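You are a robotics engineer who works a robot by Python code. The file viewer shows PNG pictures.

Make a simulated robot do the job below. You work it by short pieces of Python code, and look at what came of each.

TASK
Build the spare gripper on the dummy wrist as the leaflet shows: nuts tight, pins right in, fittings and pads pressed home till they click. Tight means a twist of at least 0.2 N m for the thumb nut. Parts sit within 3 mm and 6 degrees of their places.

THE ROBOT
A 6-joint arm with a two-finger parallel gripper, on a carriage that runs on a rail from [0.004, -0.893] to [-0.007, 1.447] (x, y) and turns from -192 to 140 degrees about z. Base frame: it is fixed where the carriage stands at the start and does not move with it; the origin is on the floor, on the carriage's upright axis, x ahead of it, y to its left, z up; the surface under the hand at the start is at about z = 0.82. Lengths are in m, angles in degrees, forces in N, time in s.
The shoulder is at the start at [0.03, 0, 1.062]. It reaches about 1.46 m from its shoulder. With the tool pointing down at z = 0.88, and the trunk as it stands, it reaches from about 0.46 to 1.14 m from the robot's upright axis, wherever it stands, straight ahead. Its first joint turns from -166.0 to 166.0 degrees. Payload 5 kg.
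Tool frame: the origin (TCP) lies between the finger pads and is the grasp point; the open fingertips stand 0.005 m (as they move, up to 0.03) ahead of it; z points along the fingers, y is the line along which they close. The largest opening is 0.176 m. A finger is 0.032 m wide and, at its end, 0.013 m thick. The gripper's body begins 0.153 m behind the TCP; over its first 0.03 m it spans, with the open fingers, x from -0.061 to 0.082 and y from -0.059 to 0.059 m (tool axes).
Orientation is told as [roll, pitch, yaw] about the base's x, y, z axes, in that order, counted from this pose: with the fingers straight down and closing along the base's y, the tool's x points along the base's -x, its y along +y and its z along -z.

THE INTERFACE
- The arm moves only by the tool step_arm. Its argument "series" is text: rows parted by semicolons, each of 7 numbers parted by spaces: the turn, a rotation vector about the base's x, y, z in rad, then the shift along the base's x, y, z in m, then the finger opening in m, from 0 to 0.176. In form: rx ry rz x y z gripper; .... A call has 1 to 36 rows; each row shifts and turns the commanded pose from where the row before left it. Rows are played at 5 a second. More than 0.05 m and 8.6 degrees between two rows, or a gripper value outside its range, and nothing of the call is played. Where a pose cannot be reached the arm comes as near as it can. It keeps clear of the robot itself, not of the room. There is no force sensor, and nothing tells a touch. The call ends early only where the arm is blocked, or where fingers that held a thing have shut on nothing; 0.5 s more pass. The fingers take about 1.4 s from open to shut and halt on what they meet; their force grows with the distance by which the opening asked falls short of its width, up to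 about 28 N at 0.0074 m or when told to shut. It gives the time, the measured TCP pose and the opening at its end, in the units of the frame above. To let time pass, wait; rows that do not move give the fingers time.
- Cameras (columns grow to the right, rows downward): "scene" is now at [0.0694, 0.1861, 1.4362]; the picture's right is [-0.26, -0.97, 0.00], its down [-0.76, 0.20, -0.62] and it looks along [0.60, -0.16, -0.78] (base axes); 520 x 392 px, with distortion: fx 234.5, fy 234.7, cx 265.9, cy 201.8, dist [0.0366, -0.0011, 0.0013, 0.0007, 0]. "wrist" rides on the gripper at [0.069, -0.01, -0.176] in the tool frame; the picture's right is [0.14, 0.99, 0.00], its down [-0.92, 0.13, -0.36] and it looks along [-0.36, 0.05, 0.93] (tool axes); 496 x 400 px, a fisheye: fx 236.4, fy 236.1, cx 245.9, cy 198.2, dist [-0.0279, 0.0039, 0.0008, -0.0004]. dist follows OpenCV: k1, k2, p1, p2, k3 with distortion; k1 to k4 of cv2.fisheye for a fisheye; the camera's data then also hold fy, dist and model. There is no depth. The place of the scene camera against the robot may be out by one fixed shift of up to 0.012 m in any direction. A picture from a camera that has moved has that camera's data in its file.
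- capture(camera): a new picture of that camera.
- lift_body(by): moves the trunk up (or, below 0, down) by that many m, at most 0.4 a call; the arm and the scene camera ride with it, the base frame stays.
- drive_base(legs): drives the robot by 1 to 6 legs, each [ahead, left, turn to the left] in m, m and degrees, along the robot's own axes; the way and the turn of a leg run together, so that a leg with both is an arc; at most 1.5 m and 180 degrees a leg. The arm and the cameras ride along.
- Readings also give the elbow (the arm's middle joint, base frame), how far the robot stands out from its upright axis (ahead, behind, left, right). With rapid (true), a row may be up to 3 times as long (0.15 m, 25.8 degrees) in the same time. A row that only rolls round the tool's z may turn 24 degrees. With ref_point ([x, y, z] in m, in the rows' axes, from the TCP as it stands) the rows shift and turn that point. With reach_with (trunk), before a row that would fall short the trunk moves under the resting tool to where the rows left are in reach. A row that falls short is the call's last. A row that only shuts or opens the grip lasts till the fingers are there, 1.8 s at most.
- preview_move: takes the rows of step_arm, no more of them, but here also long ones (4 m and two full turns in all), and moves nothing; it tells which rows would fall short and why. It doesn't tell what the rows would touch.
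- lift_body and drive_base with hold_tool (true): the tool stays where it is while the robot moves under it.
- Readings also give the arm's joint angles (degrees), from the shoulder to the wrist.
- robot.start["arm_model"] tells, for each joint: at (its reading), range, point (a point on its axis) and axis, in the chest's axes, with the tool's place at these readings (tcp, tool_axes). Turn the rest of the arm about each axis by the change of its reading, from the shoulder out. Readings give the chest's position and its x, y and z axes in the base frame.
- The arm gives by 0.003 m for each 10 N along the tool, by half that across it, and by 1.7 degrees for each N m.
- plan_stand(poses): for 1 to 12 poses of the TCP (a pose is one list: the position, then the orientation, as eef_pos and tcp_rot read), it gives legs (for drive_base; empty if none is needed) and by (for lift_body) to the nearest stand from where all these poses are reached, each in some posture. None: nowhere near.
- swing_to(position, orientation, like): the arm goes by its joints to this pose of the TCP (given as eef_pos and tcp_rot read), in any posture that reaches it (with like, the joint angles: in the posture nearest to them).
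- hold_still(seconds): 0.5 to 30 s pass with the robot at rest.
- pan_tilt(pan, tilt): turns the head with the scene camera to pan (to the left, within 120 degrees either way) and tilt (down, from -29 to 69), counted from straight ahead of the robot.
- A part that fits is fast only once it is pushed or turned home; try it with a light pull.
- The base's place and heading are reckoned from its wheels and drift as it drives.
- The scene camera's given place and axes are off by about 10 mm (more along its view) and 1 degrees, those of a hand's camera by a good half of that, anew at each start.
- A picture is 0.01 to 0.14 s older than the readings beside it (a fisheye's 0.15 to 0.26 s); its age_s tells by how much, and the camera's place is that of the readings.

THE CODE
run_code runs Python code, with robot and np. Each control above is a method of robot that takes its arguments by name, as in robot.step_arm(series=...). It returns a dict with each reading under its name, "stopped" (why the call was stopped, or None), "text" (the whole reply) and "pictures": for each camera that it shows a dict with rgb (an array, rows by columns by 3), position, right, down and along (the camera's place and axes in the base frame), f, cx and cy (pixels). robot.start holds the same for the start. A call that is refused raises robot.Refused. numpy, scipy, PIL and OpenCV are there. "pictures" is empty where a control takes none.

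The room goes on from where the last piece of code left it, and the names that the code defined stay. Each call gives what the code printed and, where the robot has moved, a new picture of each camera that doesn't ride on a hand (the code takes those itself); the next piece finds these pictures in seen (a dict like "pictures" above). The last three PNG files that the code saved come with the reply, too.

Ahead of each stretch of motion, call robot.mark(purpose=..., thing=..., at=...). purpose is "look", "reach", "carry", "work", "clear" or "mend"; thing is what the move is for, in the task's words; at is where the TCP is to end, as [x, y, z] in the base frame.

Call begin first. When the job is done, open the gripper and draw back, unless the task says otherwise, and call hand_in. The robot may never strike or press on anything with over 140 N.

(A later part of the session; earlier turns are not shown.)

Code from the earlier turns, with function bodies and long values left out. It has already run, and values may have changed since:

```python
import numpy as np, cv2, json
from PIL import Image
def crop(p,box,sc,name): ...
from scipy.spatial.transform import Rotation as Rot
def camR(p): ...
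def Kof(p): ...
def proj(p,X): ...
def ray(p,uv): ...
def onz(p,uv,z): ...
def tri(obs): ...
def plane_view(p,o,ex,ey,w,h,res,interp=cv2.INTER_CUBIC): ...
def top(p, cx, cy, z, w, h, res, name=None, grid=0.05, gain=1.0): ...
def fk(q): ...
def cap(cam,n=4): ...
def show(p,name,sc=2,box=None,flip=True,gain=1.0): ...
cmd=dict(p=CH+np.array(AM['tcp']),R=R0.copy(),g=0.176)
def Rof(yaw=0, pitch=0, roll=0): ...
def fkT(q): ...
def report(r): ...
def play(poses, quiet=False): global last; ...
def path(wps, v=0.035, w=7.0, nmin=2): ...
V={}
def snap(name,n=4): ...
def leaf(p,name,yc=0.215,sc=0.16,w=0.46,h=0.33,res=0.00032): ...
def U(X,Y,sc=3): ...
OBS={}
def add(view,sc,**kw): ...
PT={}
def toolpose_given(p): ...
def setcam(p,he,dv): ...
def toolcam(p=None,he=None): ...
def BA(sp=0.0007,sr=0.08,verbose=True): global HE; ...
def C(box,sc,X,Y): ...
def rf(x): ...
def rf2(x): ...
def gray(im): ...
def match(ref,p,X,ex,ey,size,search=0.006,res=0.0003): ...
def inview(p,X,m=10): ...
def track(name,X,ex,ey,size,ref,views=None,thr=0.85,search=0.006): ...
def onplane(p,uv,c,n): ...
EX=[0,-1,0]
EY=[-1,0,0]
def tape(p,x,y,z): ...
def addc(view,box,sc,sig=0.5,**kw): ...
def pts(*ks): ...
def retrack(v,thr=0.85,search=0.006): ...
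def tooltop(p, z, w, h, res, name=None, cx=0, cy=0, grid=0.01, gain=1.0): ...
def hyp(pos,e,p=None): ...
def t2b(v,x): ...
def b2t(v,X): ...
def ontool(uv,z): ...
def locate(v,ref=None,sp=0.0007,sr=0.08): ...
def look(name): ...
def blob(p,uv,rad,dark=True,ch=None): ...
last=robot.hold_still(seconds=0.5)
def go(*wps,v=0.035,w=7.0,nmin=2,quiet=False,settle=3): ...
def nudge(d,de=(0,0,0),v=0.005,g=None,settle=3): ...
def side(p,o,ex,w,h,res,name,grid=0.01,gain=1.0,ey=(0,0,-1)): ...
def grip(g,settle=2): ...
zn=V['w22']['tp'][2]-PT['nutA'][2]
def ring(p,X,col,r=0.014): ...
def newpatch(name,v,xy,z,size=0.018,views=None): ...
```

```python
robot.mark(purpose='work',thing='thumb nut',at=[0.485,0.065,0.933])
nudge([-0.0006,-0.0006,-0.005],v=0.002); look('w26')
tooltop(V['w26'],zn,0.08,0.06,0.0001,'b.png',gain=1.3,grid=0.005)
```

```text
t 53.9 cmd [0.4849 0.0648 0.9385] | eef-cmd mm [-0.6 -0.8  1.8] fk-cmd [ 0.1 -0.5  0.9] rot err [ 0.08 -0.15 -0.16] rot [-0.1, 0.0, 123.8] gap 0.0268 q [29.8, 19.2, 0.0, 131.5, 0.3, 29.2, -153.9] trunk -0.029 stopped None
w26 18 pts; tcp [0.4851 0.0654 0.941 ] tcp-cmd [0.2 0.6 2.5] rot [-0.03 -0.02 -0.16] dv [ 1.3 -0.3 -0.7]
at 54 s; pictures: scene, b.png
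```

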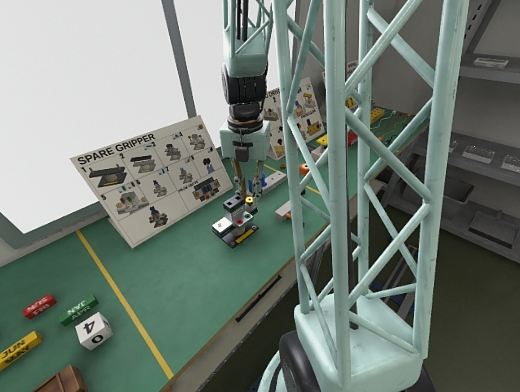

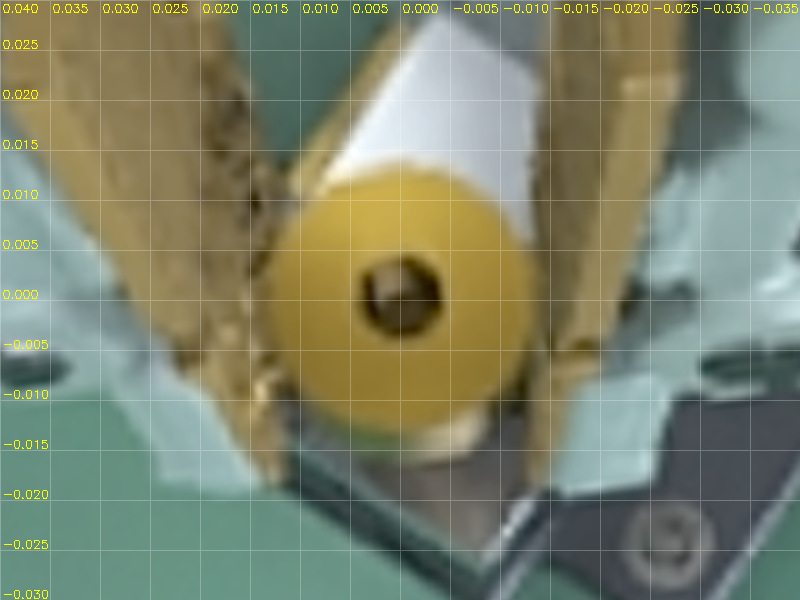

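```python
def rollrows(y0,y1,p,g):
    fr=np.cumsum([0.18,0.32,0.32,0.18]); return [(p,Rof(y0+(y1-y0)*f),g) for f in fr]
def turn(y1,dz=0,settle=3):
    p=cmd['p']+[0,0,dz]; P=([(p,cmd['R'],cmd['g'])] if dz else [])+rollrows(cmd['e'][0],y1,p,cmd['g']); cmd['e']=np.array([y1,0,0.]); return play(P+[P[-1]]*settle)
turn(57,-0.001); look('w27')
tooltop(V['w27'],zn,0.08,0.06,0.0001,'b.png',gain=1.3,grid=0.005); show(V['w27'],'a.png',3)
```

```text
t 55.7 cmd [0.4849 0.0648 0.9375] | eef-cmd mm [-0.6 -0.4 -1.3] fk-cmd [-0.5 -0.2 -0.8] rot err [ 0.08 -0.16  0.04] rot [-0.1, -0.1, 56.9] gap 0.0263 q [29.8, 19.4, 0.0, 131.7, 0.3, 28.8, -87.1] trunk -0.029 stopped None
w27 17 pts; tcp [0.4842 0.0657 0.9374] tcp-cmd [-0.7  0.9 -0.1] rot [ 0.05 -0.11  0.07] dv [-0.8  0.5  0.2]
at 56 s; pictures: scene, b.png, a.png
```

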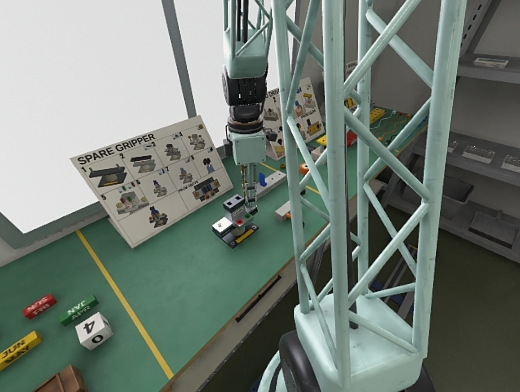

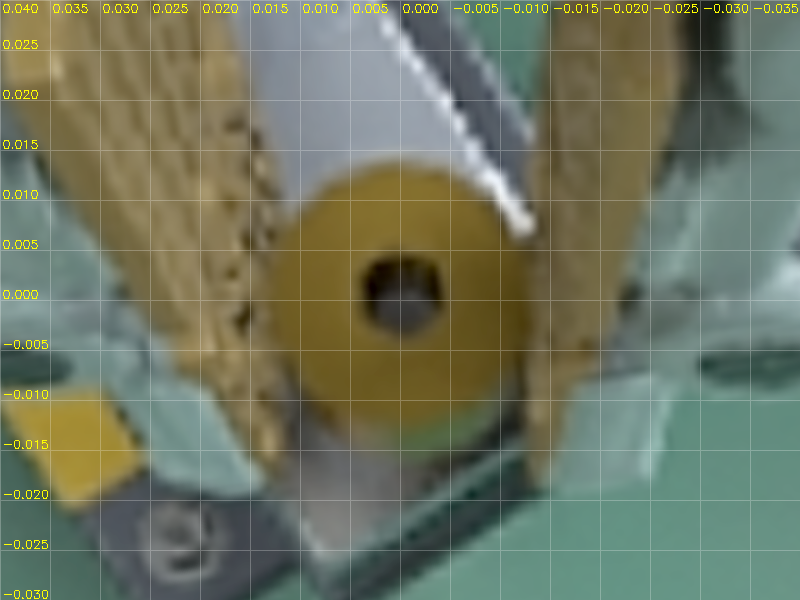

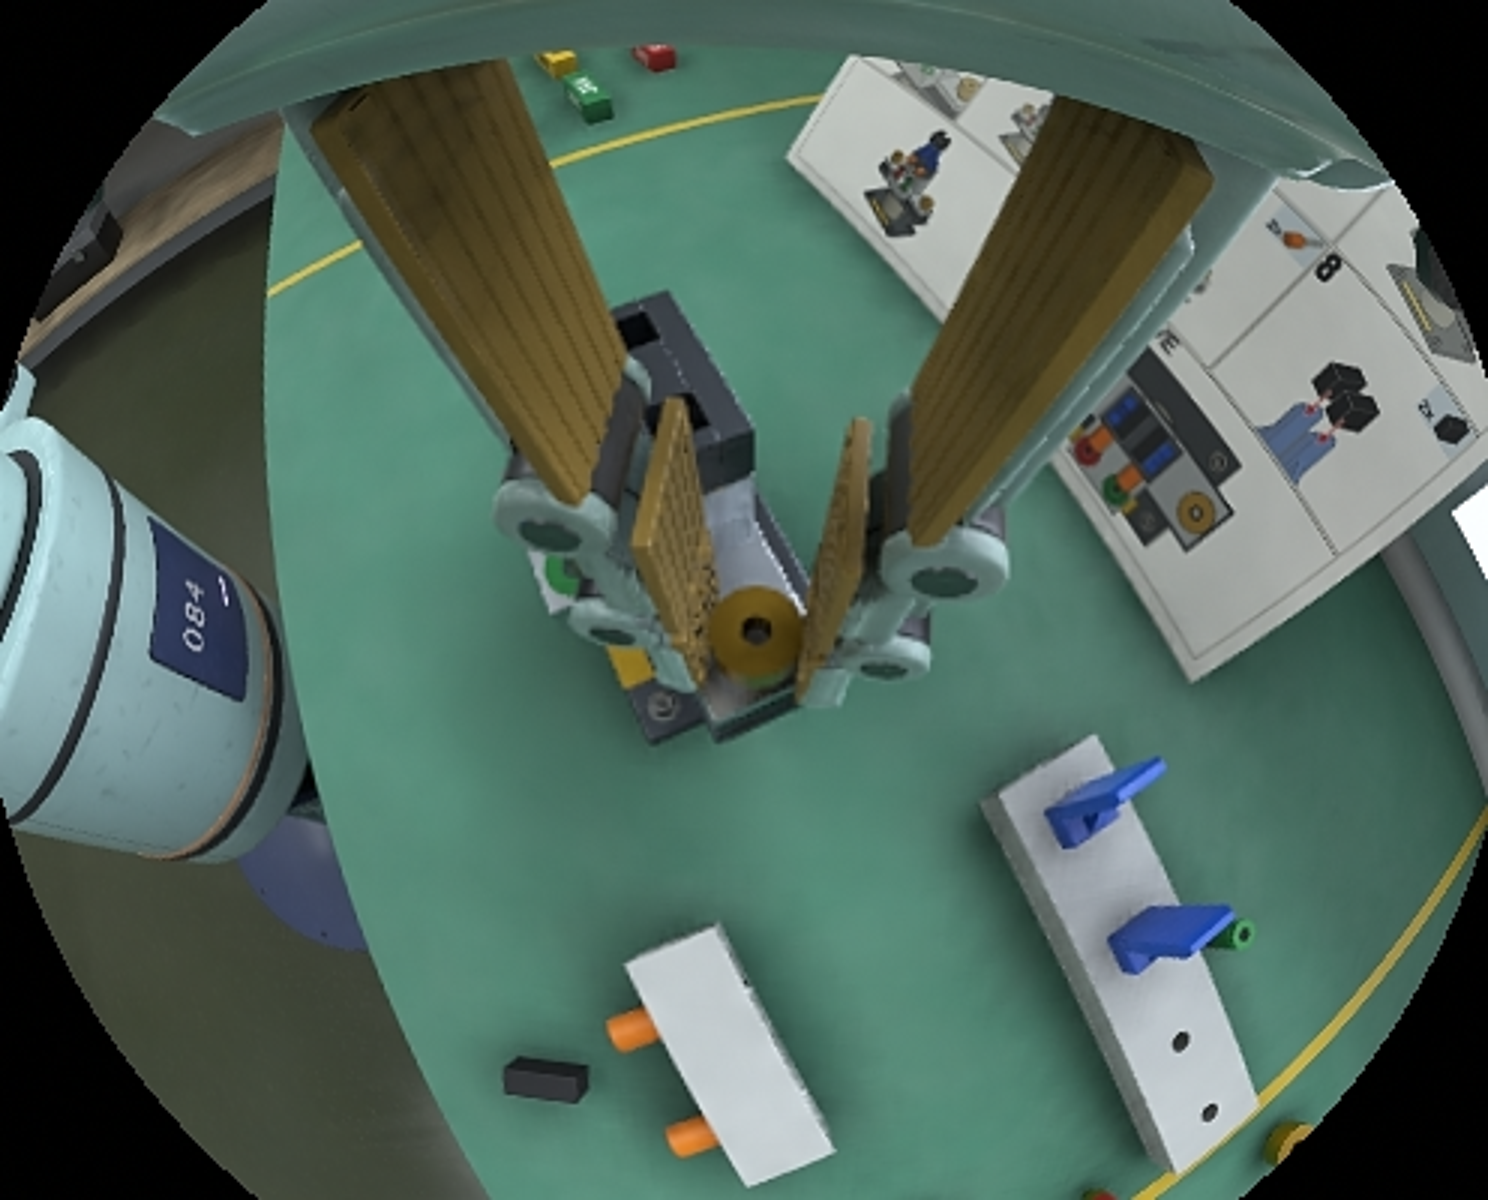

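```python
nudge([0,0,-0.002],v=0.002,settle=2); look('w28')
```

```text
t 56.8 cmd [0.4849 0.0648 0.9355] | eef-cmd mm [-0.5 -0.3  0.7] fk-cmd [-0.6 -0.4  1.2] rot err [-0.08 -0.06  0.19] rot [-0.1, 0.0, 57.2] gap 0.0263 q [29.7, 19.4, 0.0, 131.7, -0.1, 28.8, -86.8] trunk -0.029 stopped None
w28 17 pts; tcp [0.4843 0.0658 0.9373] tcp-cmd [-0.6  1.   1.8] rot [-0.1  -0.05  0.2 ] dv [-0.  -0.   0.5]
at 57 s; pictures: scene
```

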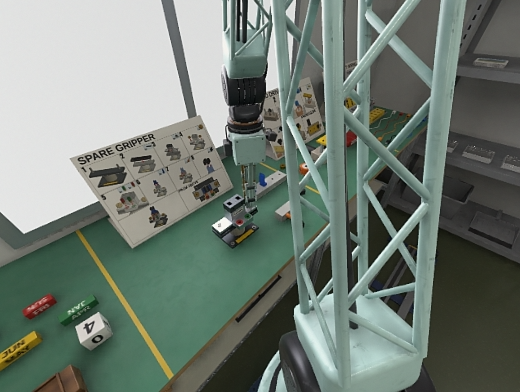

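```python
def stroke(y0,y1,dz=0,settle=2):
    p=cmd['p'].copy(); P=[(p,cmd['R'],0.034)]
    if dz: p=p+[0,0,dz]; P.append((p,cmd['R'],0.034))
    P+=rollrows(cmd['e'][0],y0,p,0.034)+[(p,Rof(y0),0.015)]+rollrows(y0,y1,p,0.015); cmd['e']=np.array([y1,0,0.])
    return play(P+[P[-1]]*settle)
def tmp(name='tmp'):
    p=look(name); V.pop(name)
    for k in OBS: OBS[k].pop(name,None)
    return p
def yawerr(p): return Rot.from_matrix(p['tR']@p['cmd']['R'].T).as_rotvec(degrees=True)[2]
ims=[]
for i in range(3):
    stroke(123,57,-0.001 if i==0 else 0); p=tmp(); ims.append(tooltop(p,zn,0.04,0.045,0.0001,None,gain=1.3,grid=0.005))
    if yawerr(p)>0.6: break
Image.fromarray(np.hstack(ims)).save('a.png')
```

```text
t 60.5 cmd [0.4849 0.0648 0.9345] | eef-cmd mm [0.  1.6 0.4] fk-cmd [-0.2  0.1 -0.1] rot err [-0.13 -0.04 -0.12] rot [-0.1, 0.0, 56.9] gap 0.0259 q [29.6, 19.6, 0.0, 131.8, -0.2, 28.5, -86.3] trunk -0.029 stopped None
tmp 17 pts; tcp [0.4847 0.0665 0.9347] tcp-cmd [-0.2  1.7  0.2] rot [-0.   -0.07  0.44] dv [ 1.  -0.2  0.2]
t 64.2 cmd [0.4849 0.0648 0.9345] | eef-cmd mm [1.4 0.9 1.1] fk-cmd [-0.2  0.1 -0.1] rot err [ 0.02  0.22 -0.02] rot [0.1, 0.1, 56.9] gap 0.0266 q [29.6, 19.7, 0.0, 131.6, -0.2, 28.9, -86.4] trunk -0.029 stopped None
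tmp 17 pts; tcp [0.4847 0.0662 0.9356] tcp-cmd [-0.2  1.4  1.1] rot [-0.    0.25  0.26] dv [ 0.4  0.  -0.3]
t 68.1 cmd [0.4849 0.0648 0.9345] | eef-cmd mm [1.  0.5 0.7] fk-cmd [-0.2  0.1 -0.1] rot err [-0.   -0.11  0.01] rot [-0.1, -0.1, 57.0] gap 0.027 q [29.7, 19.6, 0.0, 131.8, 0.1, 28.5, -86.8] trunk -0.029 stopped None
tmp 17 pts; tcp [0.4843 0.0659 0.9351] tcp-cmd [-0.6  1.1  0.6] rot [-0.34  0.07  0.12] dv [ 0.5  1.1 -0.3]
at 68 s; pictures: scene, a.png
```

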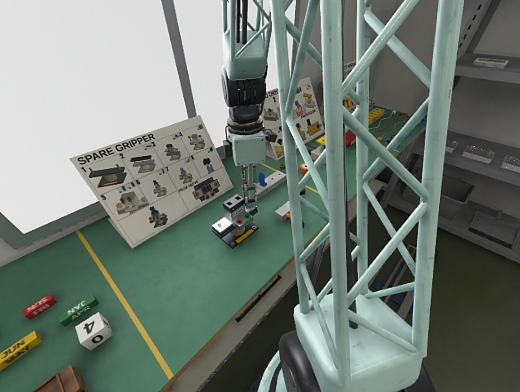

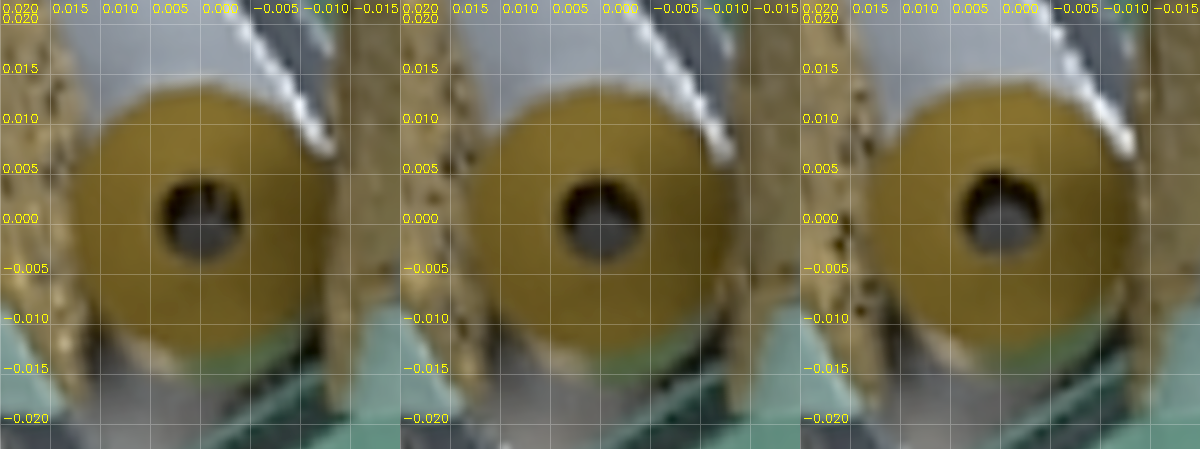

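```python
def nut_h(p,axis):
    u,dp=blob(p,proj(toolcam(),[0,0,0.0165])[0],9,ch=(p['rgb'][...,0].astype(np.float32)-p['rgb'][...,2]))
    d=ray(p,u)[0]; t=((np.array(axis)-p['position'][:2])@d[:2])/(d[:2]@d[:2]); X=p['position']+t*d
    return round(X[2],4), np.round((X[:2]-axis)*1e3,1)
AXR=np.array([0.4846,0.0658])
for k in('w25','w26','w27','w28'): print(k,nut_h(V[k],AXR))
print(nut_h(p,AXR))
ims=[]; NS=4
for i in range(3):
    stroke(123,57,0,settle=3); NS+=1; p=tmp(); print(NS,nut_h(p,AXR)); ims.append(tooltop(p,zn,0.04,0.045,0.0001,None,gain=1.3,grid=0.005))
    if yawerr(p)>0.5: break
Image.fromarray(np.hstack(ims)).save('a.png')
```

```text
w25 (np.float64(0.9284), array([0.7, 0.6]))
w26 (np.float64(0.9212), array([0.2, 0.2]))
w27 (np.float64(0.9199), array([ 0., -0.]))
w28 (np.float64(0.9202), array([ 0., -0.]))
(np.float64(0.9195), array([ 0., -0.]))
t 72.0 cmd [0.4849 0.0648 0.9345] | eef-cmd mm [-0.3 -0.9 -0.7] fk-cmd [-1.3 -0.5 -0.6] rot err [-0.29  0.05 -0.37] rot [-0.2, 0.2, 56.5] gap 0.027 q [29.6, 19.6, 0.0, 131.9, -0.6, 28.4, -85.7] trunk -0.029 stopped None
tmp 16 pts; tcp [0.484  0.0653 0.9349] tcp-cmd [-0.9  0.5  0.4] rot [-0.46  0.2  -0.48] dv [ 0.9  1.  -0.6]
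5 (np.float64(0.9193), array([ 0.1, -0.1]))
t 76.0 cmd [0.4849 0.0648 0.9345] | eef-cmd mm [ 0.5  1.2 -0.7] fk-cmd [-0.4  0.2 -1. ] rot err [ 0.05 -0.02  0.11] rot [0.0, -0.1, 57.2] gap 0.027 q [29.7, 19.7, 0.0, 131.8, 0.1, 28.5, -86.9] trunk -0.029 stopped None
tmp 16 pts; tcp [0.4846 0.0663 0.9341] tcp-cmd [-0.3  1.5 -0.4] rot [-0.46  0.26 -0.06] dv [ 0.9 -0.1 -0.1]
6 (np.float64(0.9187), array([ 0., -0.]))
t 80.6 cmd [0.4849 0.0648 0.9345] | eef-cmd mm [ 0.4  1.  -0.9] fk-cmd [-0.4 -1.  -1. ] rot err [ 0.12 -0.18 -0.15] rot [0.0, -0.2, 56.8] gap 0.0265 q [29.9, 19.7, 0.0, 131.8, 0.4, 28.4, -87.1] trunk -0.029 stopped None
tmp 17 pts; tcp [0.4843 0.0658 0.9341] tcp-cmd [-0.6  1.  -0.4] rot [ 0.14 -0.15 -0.1 ] dv [-0.3  0.6  0.4]
7 (np.float64(0.9186), array([-0.,  0.]))
at 81 s; pictures: scene, a.png
```

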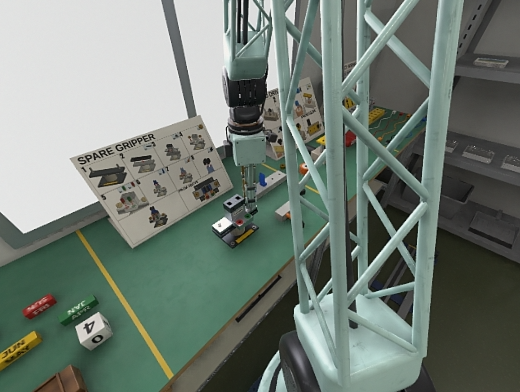

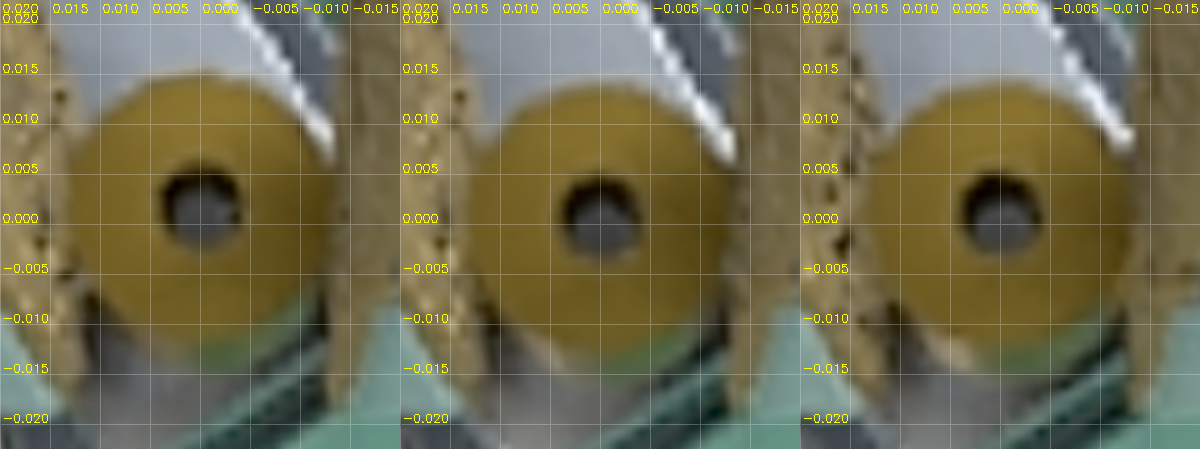

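```python
def fkyaw(): return Rot.from_matrix(fkT(last['joint angles'])[1]@cmd['R'].T).as_rotvec(degrees=True)[2]
ims=[]
for i in range(7):
    stroke(123,57,0,settle=3 if i==6 else 0); NS+=1
    p=tmp(); print(NS,nut_h(p,AXR),round(fkyaw(),2))
    if fkyaw()>0.9: break
tooltop(p,zn,0.04,0.045,0.0001,'a.png',gain=1.3,grid=0.005)
```

```text
t 84.7 cmd [0.4849 0.0648 0.9345] | eef-cmd mm [-0.5  0.   1.4] fk-cmd [-0.6 -0.8  0.3] rot err [ 0.05 -0.02  0.01] rot [0.0, 0.1, 57.1] gap 0.0261 q [29.8, 19.6, 0.0, 131.7, 0.1, 28.7, -86.9] trunk -0.029 stopped None
tmp 17 pts; tcp [0.4841 0.0654 0.9356] tcp-cmd [-0.8  0.6  1.1] rot [ 0.05  0.02 -0.02] dv [ 0.3  0.7 -0.1]
8 (np.float64(0.9183), array([ 0., -0.])) 0.01
t 88.3 cmd [0.4849 0.0648 0.9345] | eef-cmd mm [-0.9  1.2 -0.4] fk-cmd [-0.6  0.1 -1.5] rot err [ 0.12 -0.18  0.25] rot [-0.1, -0.2, 57.3] gap 0.0261 q [29.8, 19.7, 0.0, 131.9, 0.4, 28.3, -87.4] trunk -0.029 stopped None
tmp 2 pts; tcp [0.4834 0.0651 0.9333] tcp-cmd [-1.5  0.3 -1.2] rot [ 0.18 -0.41  0.81] dv [ 0.1  0.1 -0.1]
9 (np.float64(0.9139), array([-0.4,  0.2])) 0.25
t 92.2 cmd [0.4849 0.0648 0.9345] | eef-cmd mm [-1.4  0.8 -0.4] fk-cmd [-1.2 -0.5 -0.1] rot err [-0.37  0.21 -0.01] rot [-0.2, 0.4, 56.9] gap 0.0262 q [29.5, 19.6, 0.0, 131.8, -0.9, 28.6, -85.7] trunk -0.029 stopped None
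tmp 12 pts; tcp [0.4838 0.0654 0.9349] tcp-cmd [-1.1  0.6  0.4] rot [-0.33 -0.11  0.97] dv [ 0.4 -0.3  0.3]
10 (np.float64(0.9186), array([-0.1,  0. ])) -0.01
t 95.8 cmd [0.4849 0.0648 0.9345] | eef-cmd mm [-1.2  1.  -0.7] fk-cmd [-0.9 -0.6 -1. ] rot err [-0.08  0.05  0.08] rot [-0.1, 0.0, 57.0] gap 0.0262 q [29.7, 19.7, 0.0, 131.8, -0.2, 28.5, -86.6] trunk -0.029 stopped None
tmp 2 pts; tcp [0.483  0.0647 0.9341] tcp-cmd [-1.9 -0.1 -0.4] rot [-0.1 -0.1  0.7] dv [-1.3 -0.9 -0.4]
11 (np.float64(0.9132), array([-0.6,  0.3])) 0.08
t 99.3 cmd [0.4849 0.0648 0.9345] | eef-cmd mm [-0.2  1.  -0.7] fk-cmd [-0.8 -0.6 -0.6] rot err [-0.03  0.14 -0.22] rot [0.1, 0.2, 56.9] gap 0.027 q [29.7, 19.7, 0.0, 131.7, -0.2, 28.7, -86.3] trunk -0.029 stopped None
tmp 7 pts; tcp [0.4842 0.0662 0.9338] tcp-cmd [-0.7  1.4 -0.7] rot [ 0.06 -0.24  1.13] dv [-0.3  0.3 -0.3]
12 (np.float64(0.9178), array([-0.2,  0.1])) -0.22
t 103.1 cmd [0.4849 0.0648 0.9345] | eef-cmd mm [-0.5  0.6 -0.5] fk-cmd [-1.5 -0.7 -0.6] rot err [ 0.08 -0.16 -0.16] rot [-0.2, -0.1, 56.8] gap 0.027 q [29.9, 19.6, 0.0, 131.9, 0.3, 28.4, -87.0] trunk -0.029 stopped None
tmp 1 pts; tcp [0.4825 0.0638 0.9342] tcp-cmd [-2.4 -1.  -0.3] rot [-0.11 -0.16  0.2 ] dv [-1.6 -1.5 -0.6]
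13 (np.float64(0.9107), array([-0.5,  0.3])) -0.16
t 107.0 cmd [0.4849 0.0648 0.9345] | eef-cmd mm [-0.7  0.6  0.9] fk-cmd [-1.   0.1 -0.6] rot err [ 0.23  0.1  -0.06] rot [0.1, -0.1, 57.0] gap 0.027 q [29.8, 19.7, 0.0, 131.7, 0.3, 28.8, -87.0] trunk -0.029 stopped None
tmp 17 pts; tcp [0.4843 0.0656 0.9352] tcp-cmd [-0.6  0.8  0.7] rot [-0.17  0.29 -0.24] dv [ 1.   0.4 -0.3]
14 (np.float64(0.917), array([-0.,  0.])) -0.06
at 107 s; pictures: scene, a.png
```

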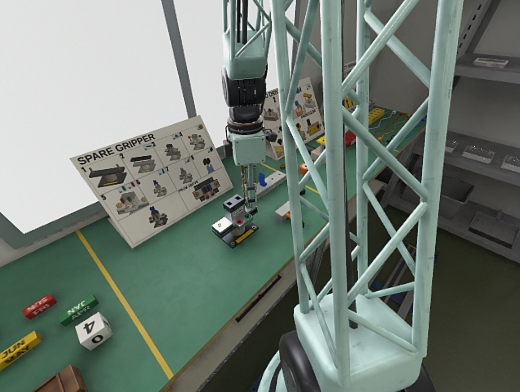

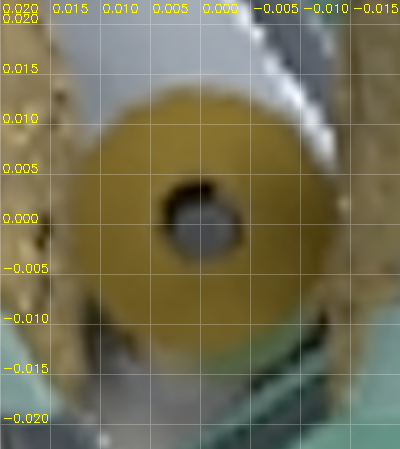

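```python
ims=[]
for i in range(6):
    stroke(123,57,0,settle=3); NS+=1
    p=tmp(); print(NS,nut_h(p,AXR),round(fkyaw(),2)); ims.append(tooltop(p,zn,0.04,0.045,0.00015,None,gain=1.3,grid=0.005))
    if fkyaw()>0.45 or yawerr(p)>0.5: break
Image.fromarray(np.hstack(ims)).save('a.png')
```

```text
t 111.2 cmd [0.4849 0.0648 0.9345] | eef-cmd mm [-0.8  0.5  0.4] fk-cmd [-1.7 -1.1 -0.6] rot err [ 0.02  0.22 -0.52] rot [0.2, 0.1, 56.5] gap 0.0263 q [29.8, 19.7, 0.0, 131.7, -0.2, 28.8, -86.1] trunk -0.029 stopped None
tmp 17 pts; tcp [0.4841 0.0653 0.9346] tcp-cmd [-0.8  0.5  0.1] rot [ 0.    0.19 -0.42] dv [-0.9  0.4  0.4]
15 (np.float64(0.9168), array([-0.,  0.])) -0.52
t 115.3 cmd [0.4849 0.0648 0.9345] | eef-cmd mm [-0.8 -0.2 -1.2] fk-cmd [-1.1 -1.  -1. ] rot err [-0.16  0.09 -0.45] rot [0.0, 0.2, 56.6] gap 0.0263 q [29.7, 19.7, 0.0, 131.8, -0.4, 28.5, -85.9] trunk -0.029 stopped None
tmp 17 pts; tcp [0.4839 0.0651 0.9346] tcp-cmd [-1.   0.3  0.1] rot [-0.06  0.03 -0.28] dv [ 0.3  0.8 -1.1]
16 (np.float64(0.917), array([ 0., -0.])) -0.45
t 119.2 cmd [0.4849 0.0648 0.9345] | eef-cmd mm [-1.  -0.8 -0.3] fk-cmd [-1.1 -0.2 -0.1] rot err [ 0.09 -0.05  0.03] rot [0.0, -0.2, 57.0] gap 0.027 q [29.8, 19.6, 0.0, 131.8, 0.2, 28.6, -87.0] trunk -0.029 stopped None
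tmp 17 pts; tcp [0.4844 0.0659 0.9353] tcp-cmd [-0.5  1.1  0.8] rot [-0.32  0.15  0.01] dv [0.9 0.9 0.4]
17 (np.float64(0.9167), array([ 0.1, -0. ])) 0.03
t 123.1 cmd [0.4849 0.0648 0.9345] | eef-cmd mm [-1.3 -1.1 -0.6] fk-cmd [-1.4 -0.6 -0.6] rot err [-0.04 -0.09  0.  ] rot [-0.1, 0.0, 57.0] gap 0.027 q [29.8, 19.6, 0.0, 131.9, 0.0, 28.4, -86.8] trunk -0.029 stopped None
tmp 17 pts; tcp [0.4838 0.0652 0.935 ] tcp-cmd [-1.1  0.4  0.5] rot [ 0.21 -0.35  0.15] dv [ 0.7  0.5 -0.6]
18 (np.float64(0.9165), array([-0.1,  0. ])) 0.0
t 127.0 cmd [0.4849 0.0648 0.9345] | eef-cmd mm [-1.3 -1.1 -0.6] fk-cmd [-0.8 -1.  -0.1] rot err [-0.04 -0.09  0.2 ] rot [-0.1, 0.0, 57.3] gap 0.027 q [29.8, 19.6, 0.0, 131.8, 0.0, 28.5, -87.0] trunk -0.029 stopped None
tmp 17 pts; tcp [0.484  0.0653 0.9351] tcp-cmd [-0.9  0.5  0.6] rot [-0.04 -0.02  0.26] dv [ 0.2  0.6 -0. ]
19 (np.float64(0.9167), array([-0.,  0.])) 0.2
t 131.2 cmd [0.4849 0.0648 0.9345] | eef-cmd mm [-1.  -1.  -0.8] fk-cmd [-1.  -0.8 -1. ] rot err [ 0.03  0.33 -0.03] rot [0.3, 0.2, 57.0] gap 0.027 q [29.7, 19.8, 0.0, 131.6, -0.3, 28.9, -86.4] trunk -0.029 stopped None
tmp 16 pts; tcp [0.4842 0.0654 0.9349] tcp-cmd [-0.7  0.6  0.4] rot [-0.06  0.39  0.07] dv [-0.4  0.4  0.1]
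20 (np.float64(0.9167), array([-0.,  0.])) -0.03
at 131 s; pictures: scene, a.png
```

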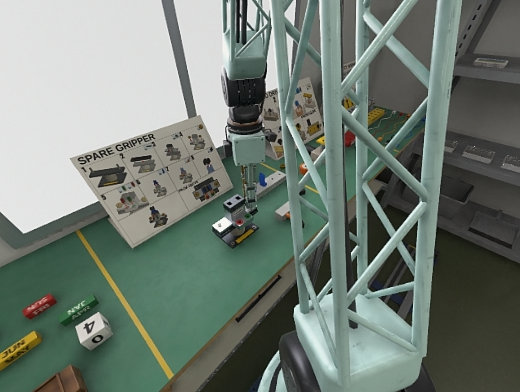

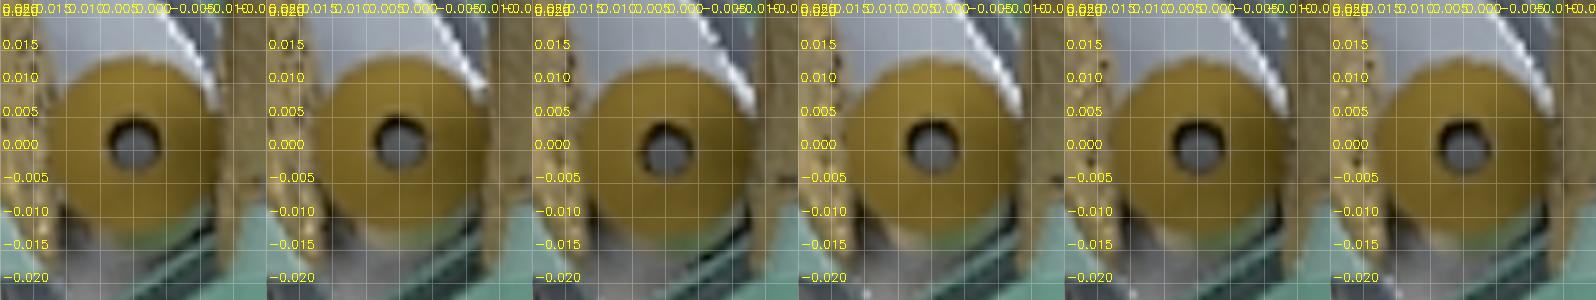

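```python
y_a=yawerr(p)
P=[(cmd['p'],Rof(y),0.0) for y in(56.3,55.5,54.7,54.0,54,54)]; cmd['e']=np.array([54.,0,0]); play(P); pa=tmp()
grip(0.034,2); pb=tmp(); print(y_a,yawerr(pa),yawerr(pb),nut_h(pb,AXR))
S=cap('scene'); show(S,'a.png',8,(190,150,290,260),flip=False)
```

```text
t 132.5 cmd [0.4849 0.0648 0.9345] | eef-cmd mm [-1.2 -1.  -0.8] fk-cmd [-0.2 -0.8 -0.6] rot err [-0.2   0.12  0.34] rot [0.0, 0.3, 54.3] gap 0.027 q [29.6, 19.7, 0.0, 131.7, -0.5, 28.6, -83.5] trunk -0.029 stopped None
tmp 16 pts; tcp [0.4841 0.0655 0.9347] tcp-cmd [-0.8  0.7  0.2] rot [-0.2   0.18  0.37] dv [0.3 0.5 0.7]
t 133.5 cmd [0.4849 0.0648 0.9345] | eef-cmd mm [-0.5 -0.6 -0.8] fk-cmd [-0.3  0.3 -0.6] rot err [-0.15  0.21 -0.16] rot [0.0, 0.3, 53.9] gap 0.034 q [29.5, 19.7, 0.0, 131.7, -0.5, 28.7, -82.9] trunk -0.029 stopped None
tmp 17 pts; tcp [0.4849 0.066  0.9348] tcp-cmd [0.  1.2 0.3] rot [-0.22  0.23 -0.17] dv [0.7 0.8 0.6]
0.06596013726285851 0.3723782451100954 -0.16971715158447437 (np.float64(0.9172), array([-0.1,  0. ]))
at 134 s; pictures: scene, a.png
```

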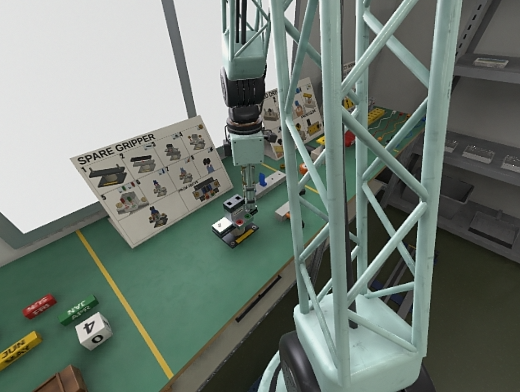

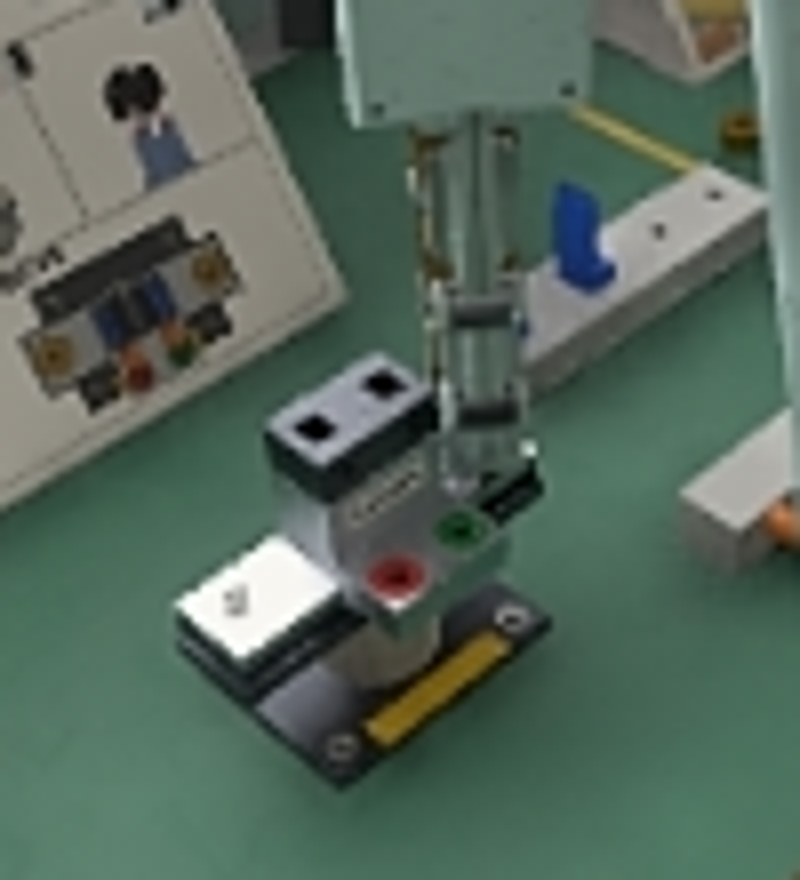

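```python
robot.mark(purpose='reach',thing='second thumb nut',at=[0.6186,-0.2668,0.855])
go(([0.4852,0.063,0.962],60,0.036),([0.51,0.0,0.985],68,0.042),([0.605,-0.235,0.95],82,None),([0.6186,-0.2668,0.878],85,None),v=0.042)
look('w29'); print(b2t('w29',PT['nutB']))
show(V['w29'],'a.png',3); tooltop(V['w29'],V['w29']['tp'][2]-0.838,0.08,0.06,0.0001,'b.png',gain=1.3,grid=0.005)
```

```text
t 136.8 cmd [ 0.6186 -0.2668  0.878 ] | eef-cmd mm [-0.7 -2.   0.6] fk-cmd [-1.1 -2.8  0.8] rot err [ 0.04 -0.17 -0.14] rot [-0.3, 0.0, 84.9] gap 0.0419 q [45.3, 42.4, 0.0, 92.4, 0.2, 45.1, -130.3] trunk -0.029 stopped None
w29 5 pts; tcp [ 0.6185 -0.2683  0.8792] tcp-cmd [-0.1 -1.5  1.2] rot [ 0.26  0.22 -0.04] dv [ 1.  -0.4 -0.5]
[-2.11287908e-03 -1.23670392e-05  4.05749359e-02]
at 137 s; pictures: scene, a.png, b.png
```

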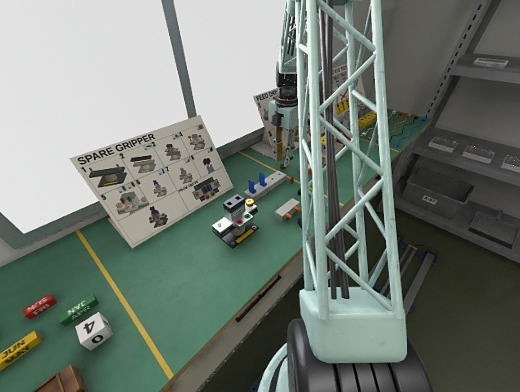

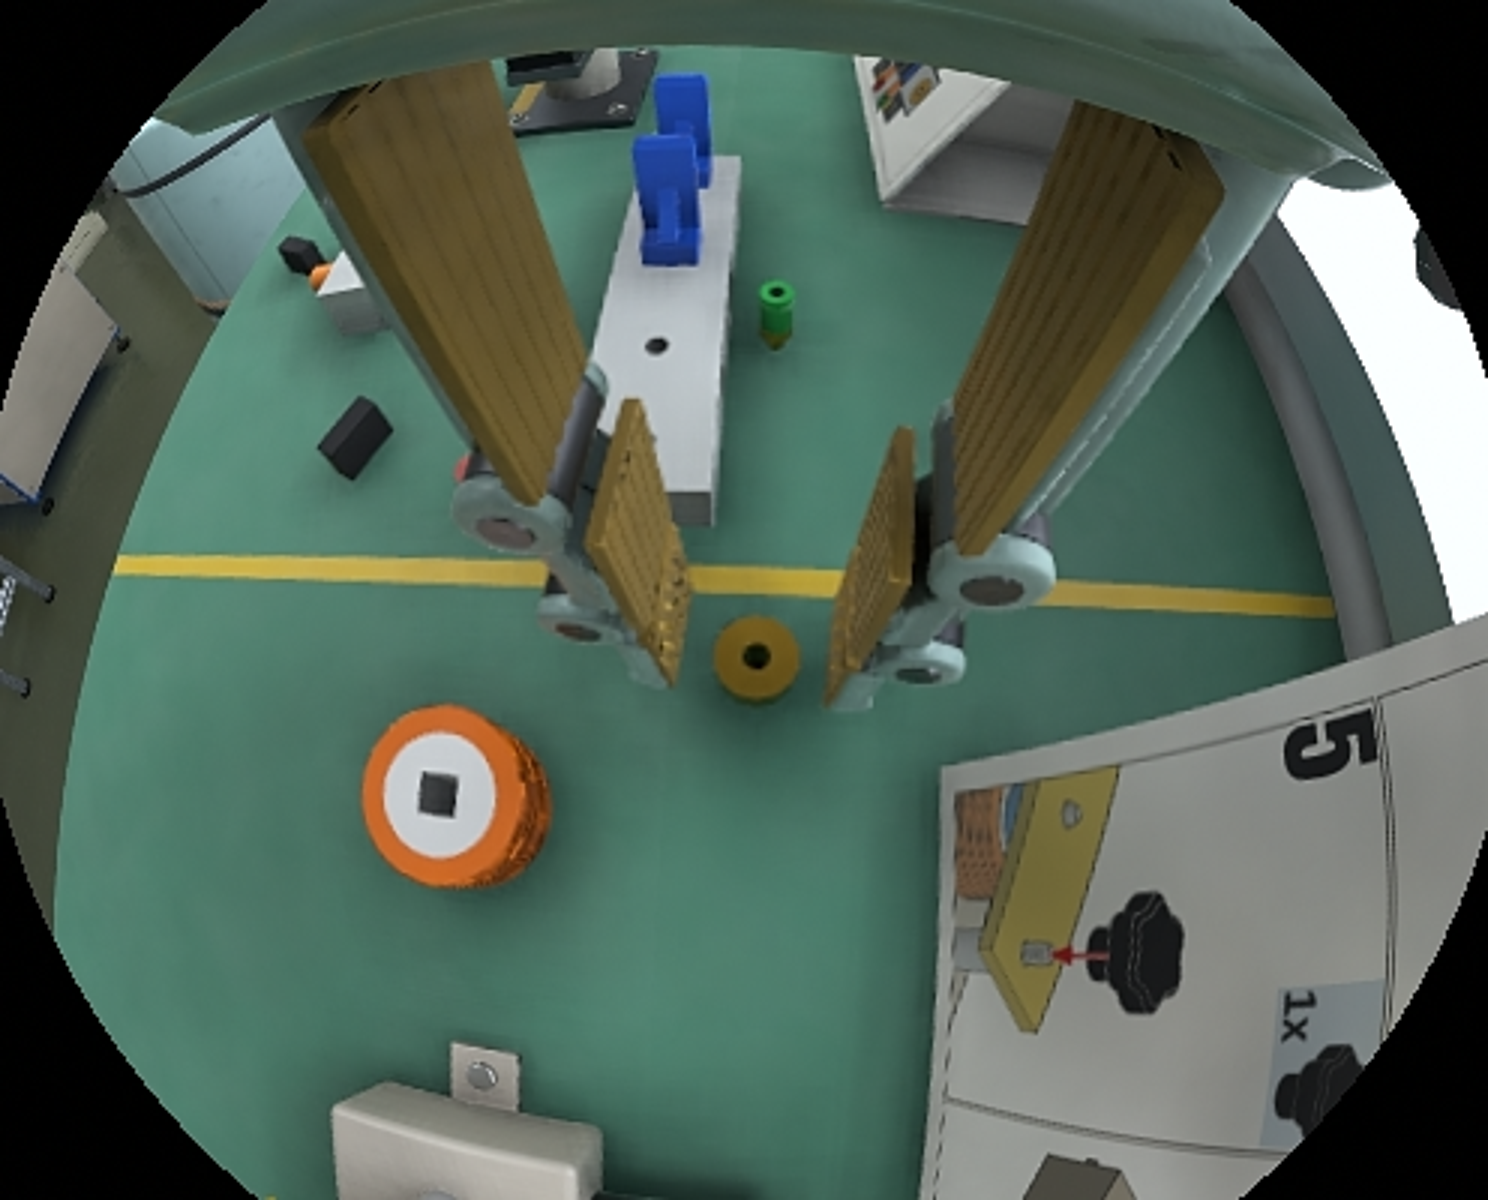

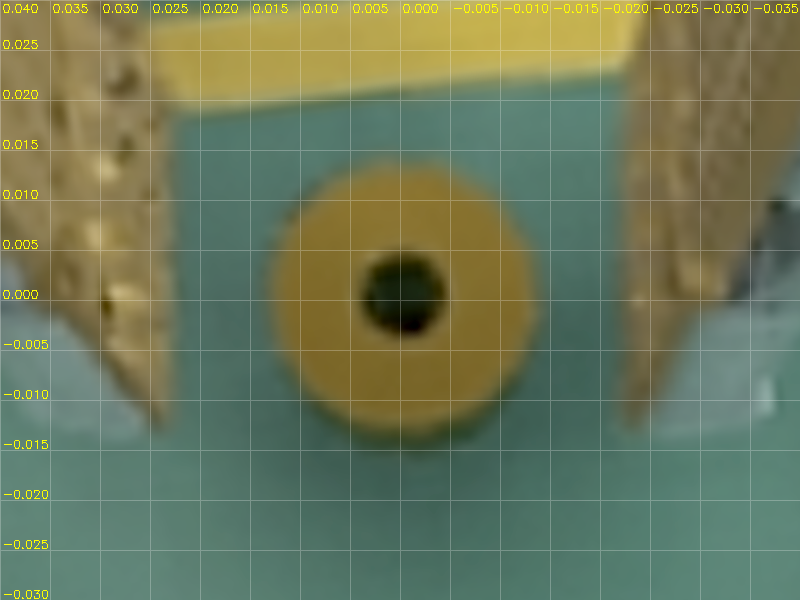

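```python
add('w29',3,nutB=(757,656),gtop=(777,291),rh3=(657,345),rkFL=(741,157))
add('w27',3,gtop=(1244,934),rh3=(1181,1042),rh4=(1210,1113),rkFL=(1097,735),lBR=(1193,683),lBL=(786,157),pbNL=(626,965),pbNR=(749,1187),scNR=(662,706))
nudge([0.0003,0.0005,-0.0235],v=0.012,settle=0)
grip(0.012,1); look('w30'); BA(verbose=2); pts('nutB','gtop','rtop','stL','sbL')
u,_=blob(V['w30'],proj(toolcam(),[0,0,0.0175])[0],9); zn=V['w30']['tp'][2]-0.838; nc=ontool(u,zn); print(nc)
assert 0.024<last['finger_gap']<0.029
robot.mark(purpose='carry',thing='second thumb nut',at=[0.4845,0.1932,0.94])
go(([0.612,-0.255,0.92],88,None),([0.56,-0.10,1.0],100,None),([0.492,0.14,1.02],118,None),([0.4848,0.1915,0.995],123,None),([0.4848,0.1932,0.953],123,None),v=0.042)
look('w31'); print(t2b('w31',nc+[0,0,0.018])); show(V['w31'],'a.png',3)
```

```text
t 138.1 cmd [ 0.6189 -0.2663  0.8545] | eef-cmd mm [0.1 0.1 0.9] fk-cmd [-0.8 -0.3 -0.4] rot err [-0.01 -0.11 -0.07] rot [-0.3, 0.0, 84.9] gap 0.0419 q [45.1, 43.7, 0.0, 93.3, 0.1, 42.9, -130.1] trunk -0.029 stopped None
t 138.8 cmd [ 0.6189 -0.2663  0.8545] | eef-cmd mm [-0.3 -0.3  0. ] fk-cmd [-0.4 -0.7 -0.4] rot err [-0.09 -0.19 -0.07] rot [-0.3, 0.0, 84.9] gap 0.0257 q [45.1, 43.7, 0.0, 93.3, 0.1, 42.8, -130.1] trunk -0.029 stopped None
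w30 3 pts; tcp [ 0.6186 -0.2667  0.8539] tcp-cmd [-0.3 -0.4 -0.6] rot [ 0.06  0.11 -0.14] dv [ 0.7  0.1 -0.2]
HE mm [-5.38  2.32  8.84] deg [-0.35 -0.15  0.27] sd [0.35 0.26 1.17] [0.07 0.07 0.07]
w29 9 med px 0.10 dv [ 0.4 -0.3  0.1] [0.18 0.11 0.08] tcp-cmd [-0.7 -1.5  1.8] [ 0.11 -0.07 -0.08]
w30 3 med px 0.07 dv [0.3 0.1 0.3] [0.05 0.01 0.02] tcp-cmd [-0.7 -0.4 -0.1] [-0.03 -0.17 -0.14]
nutB [ 0.6185 -0.2674  0.8376] 5 max px 0.44
gtop [ 0.6206 -0.1243  0.8525] 7 max px 0.22
rtop [ 0.5182 -0.2102  0.8517] 6 max px 0.34
stL [0.4843 0.194  0.9119] 6 max px 1.17
sbL [0.4839 0.1941 0.8805] 3 max px 0.28
[ 0.00151048 -0.00018445  0.01637651]
t 142.9 cmd [0.4848 0.1932 0.953 ] | eef-cmd mm [-2.2 -1.1  1. ] fk-cmd [-1.9 -1.5  0.6] rot err [-0.07 -0.07 -0.01] rot [-0.2, 0.2, 122.9] gap 0.0257 q [16.3, 14.8, 0.0, 136.7, -0.1, 28.4, -139.2] trunk -0.029 stopped None
w31 14 pts; tcp [0.4829 0.1929 0.9548] tcp-cmd [-1.9 -0.3  1.8] rot [-0.16 -0.16 -0.14] dv [ 0.1  0.4 -0.7]
[0.48395798 0.19161592 0.92039192]
at 143 s; pictures: scene, a.png
```

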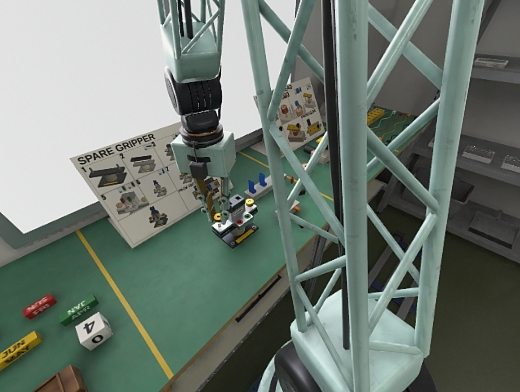

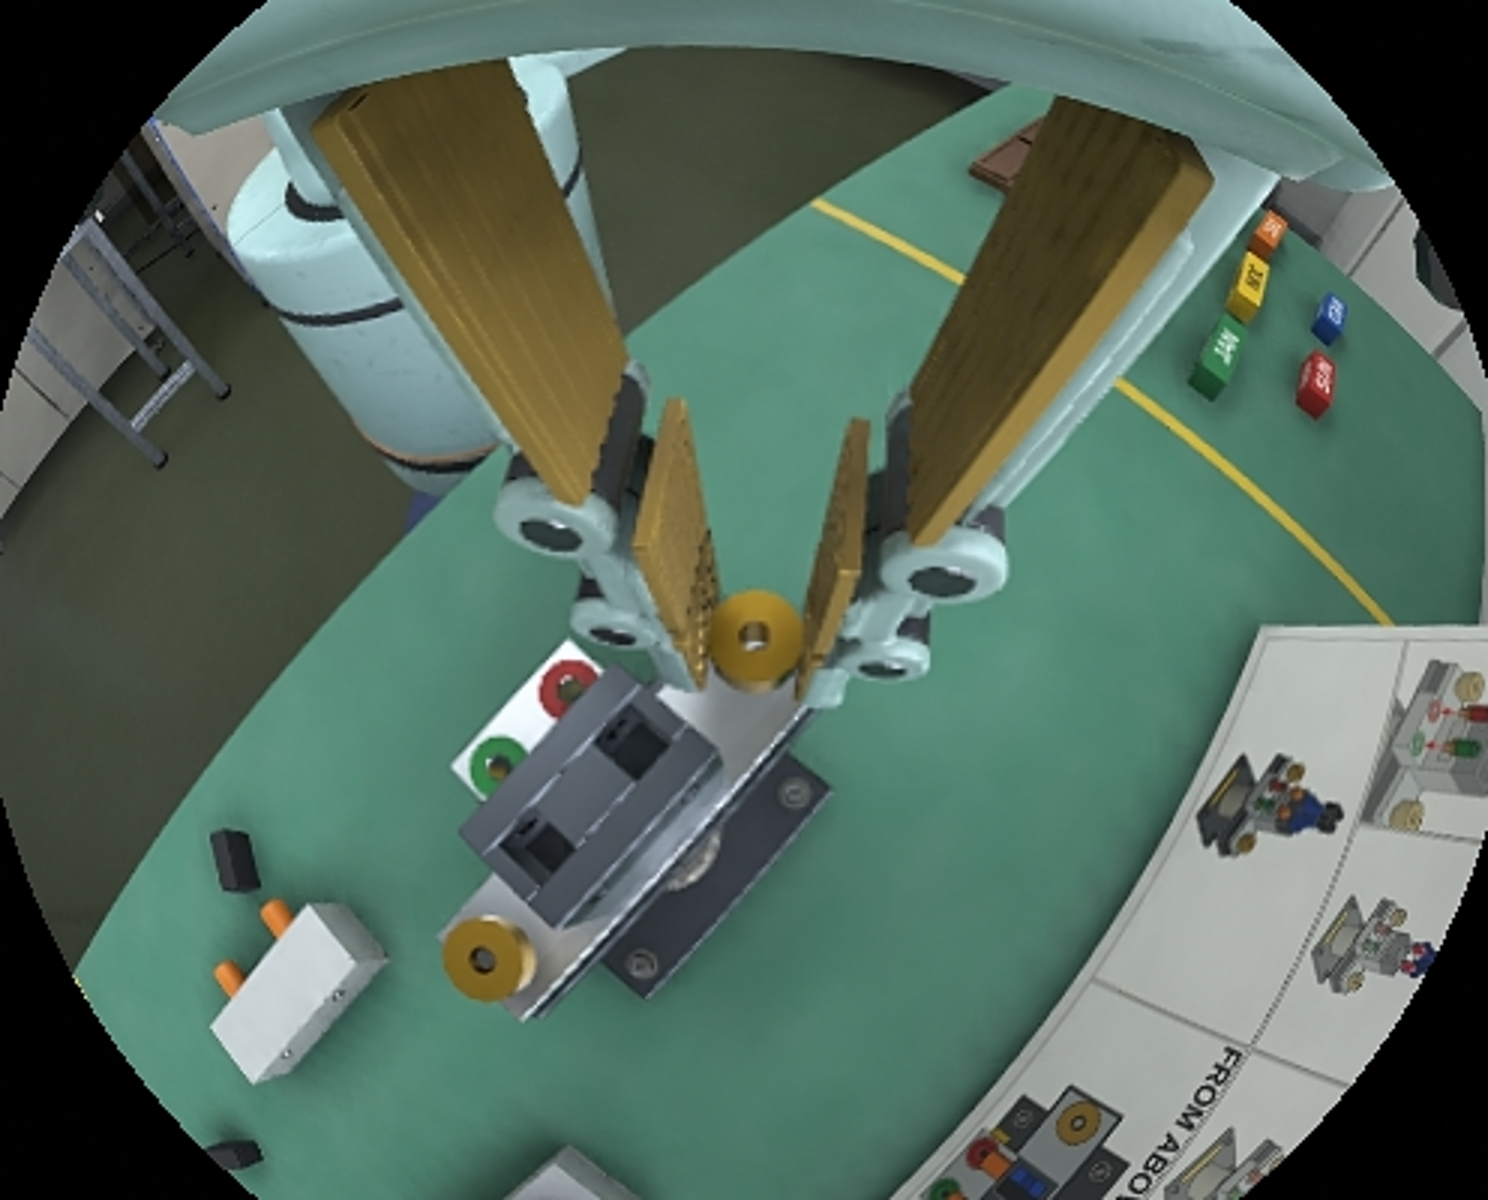

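```python
add('w31',3,scFL=(795,794),scFR=(641,965),lBL=(1260,626),pbNR=(211,1027),rp2=(568,688),gp2=(499,766))
BA(verbose=1); pts('gp2','rp2')
newpatch('scFLt','w31',(795,794),0.829,0.015,['w30']); newpatch('nutRt','w31',(484,960),0.9167,0.015,['w30'])
AXL=np.array([0.4841,0.1940])
u,_=blob(V['w31'],proj(toolcam(),nc)[0],9,ch=V['w31']['rgb'][...,0].astype(np.float32)-V['w31']['rgb'][...,2]); print(ontool(u,0.017))
nc=ontool(blob(V['w30'],proj(toolcam(),nc)[0],9)[0],0.017)
X=t2b('w31',nc+[0,0,0.018]); print(X); d=AXL-X[:2]
nudge([d[0]-0.0007,d[1]-0.0003,-0.005],v=0.003); look('w32'); X=t2b('w32',nc+[0,0,0.018]); print(X); d=AXL-X[:2]
```

```text
HE mm [-5.39  2.32  8.86] deg [-0.35 -0.15  0.27] sd [0.34 0.25 1.16] [0.07 0.07 0.07]
w31 20 med px 0.08 dv [ 0.2  0.3 -0.6] [ 0.    0.02 -0.05] tcp-cmd [-1.8 -0.4  1.9] [-0.13 -0.11 -0.12]
gp2 [0.4446 0.1132 0.9083] 3 max px 0.11
rp2 [0.4441 0.1472 0.9088] 3 max px 0.24
[0.00186337 0.00026408 0.017     ]
[0.48393878 0.19168999 0.91987454]
t 144.4 cmd [0.4843 0.1952 0.948 ] | eef-cmd mm [-0.6 -1.  -0.2] fk-cmd [ 0.8 -2.4  1. ] rot err [-0.09 -0.17 -0.11] rot [-0.1, 0.2, 122.9] gap 0.0257 q [16.1, 15.3, 0.0, 136.8, -0.1, 27.7, -138.9] trunk -0.029 stopped None
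w32 13 pts; tcp [0.4848 0.1948 0.9494] tcp-cmd [ 0.5 -0.4  1.4] rot [-0.17 -0.04 -0.1 ] dv [-0.2 -0.1  0.7]
[0.48566818 0.19366547 0.91444151]
at 144 s; pictures: scene
```

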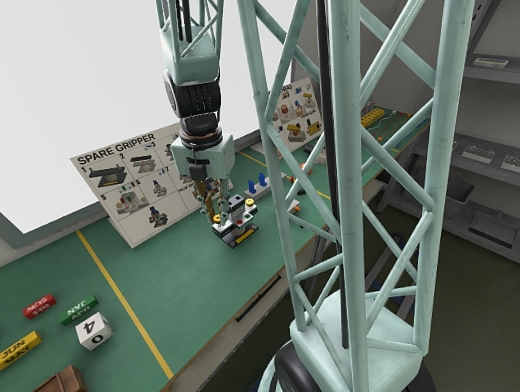

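```python
robot.mark(purpose='work',thing='second thumb nut',at=[0.4841,0.1935,0.934])
p0=cmd['p'].copy()
go((p0+[-0.0012,0,-0.001],None,None),(p0+[-0.0012,0,-0.009],None,None),v=0.002,settle=2); look('w33'); print(t2b('w33',nc+[0,0,0.018]))
tooltop(V['w33'],0.017,0.08,0.06,0.0001,'b.png',gain=1.3,grid=0.005)
```

```text
t 146.3 cmd [0.4831 0.1952 0.939 ] | eef-cmd mm [ 0.3 -1.3 -1.2] fk-cmd [ 0.1 -1.6 -0.5] rot err [-0.02 -0.09 -0.1 ] rot [-0.2, 0.2, 122.9] gap 0.0257 q [16.1, 16.2, 0.0, 137.5, 0.0, 26.2, -139.0] trunk -0.029 stopped None
w33 11 pts; tcp [0.4832 0.1947 0.9395] tcp-cmd [ 0.2 -0.6  0.5] rot [-0.15 -0.1  -0.1 ] dv [0.6 0.6 0.8]
[0.48411113 0.19355789 0.90450262]
at 146 s; pictures: scene, b.png
```

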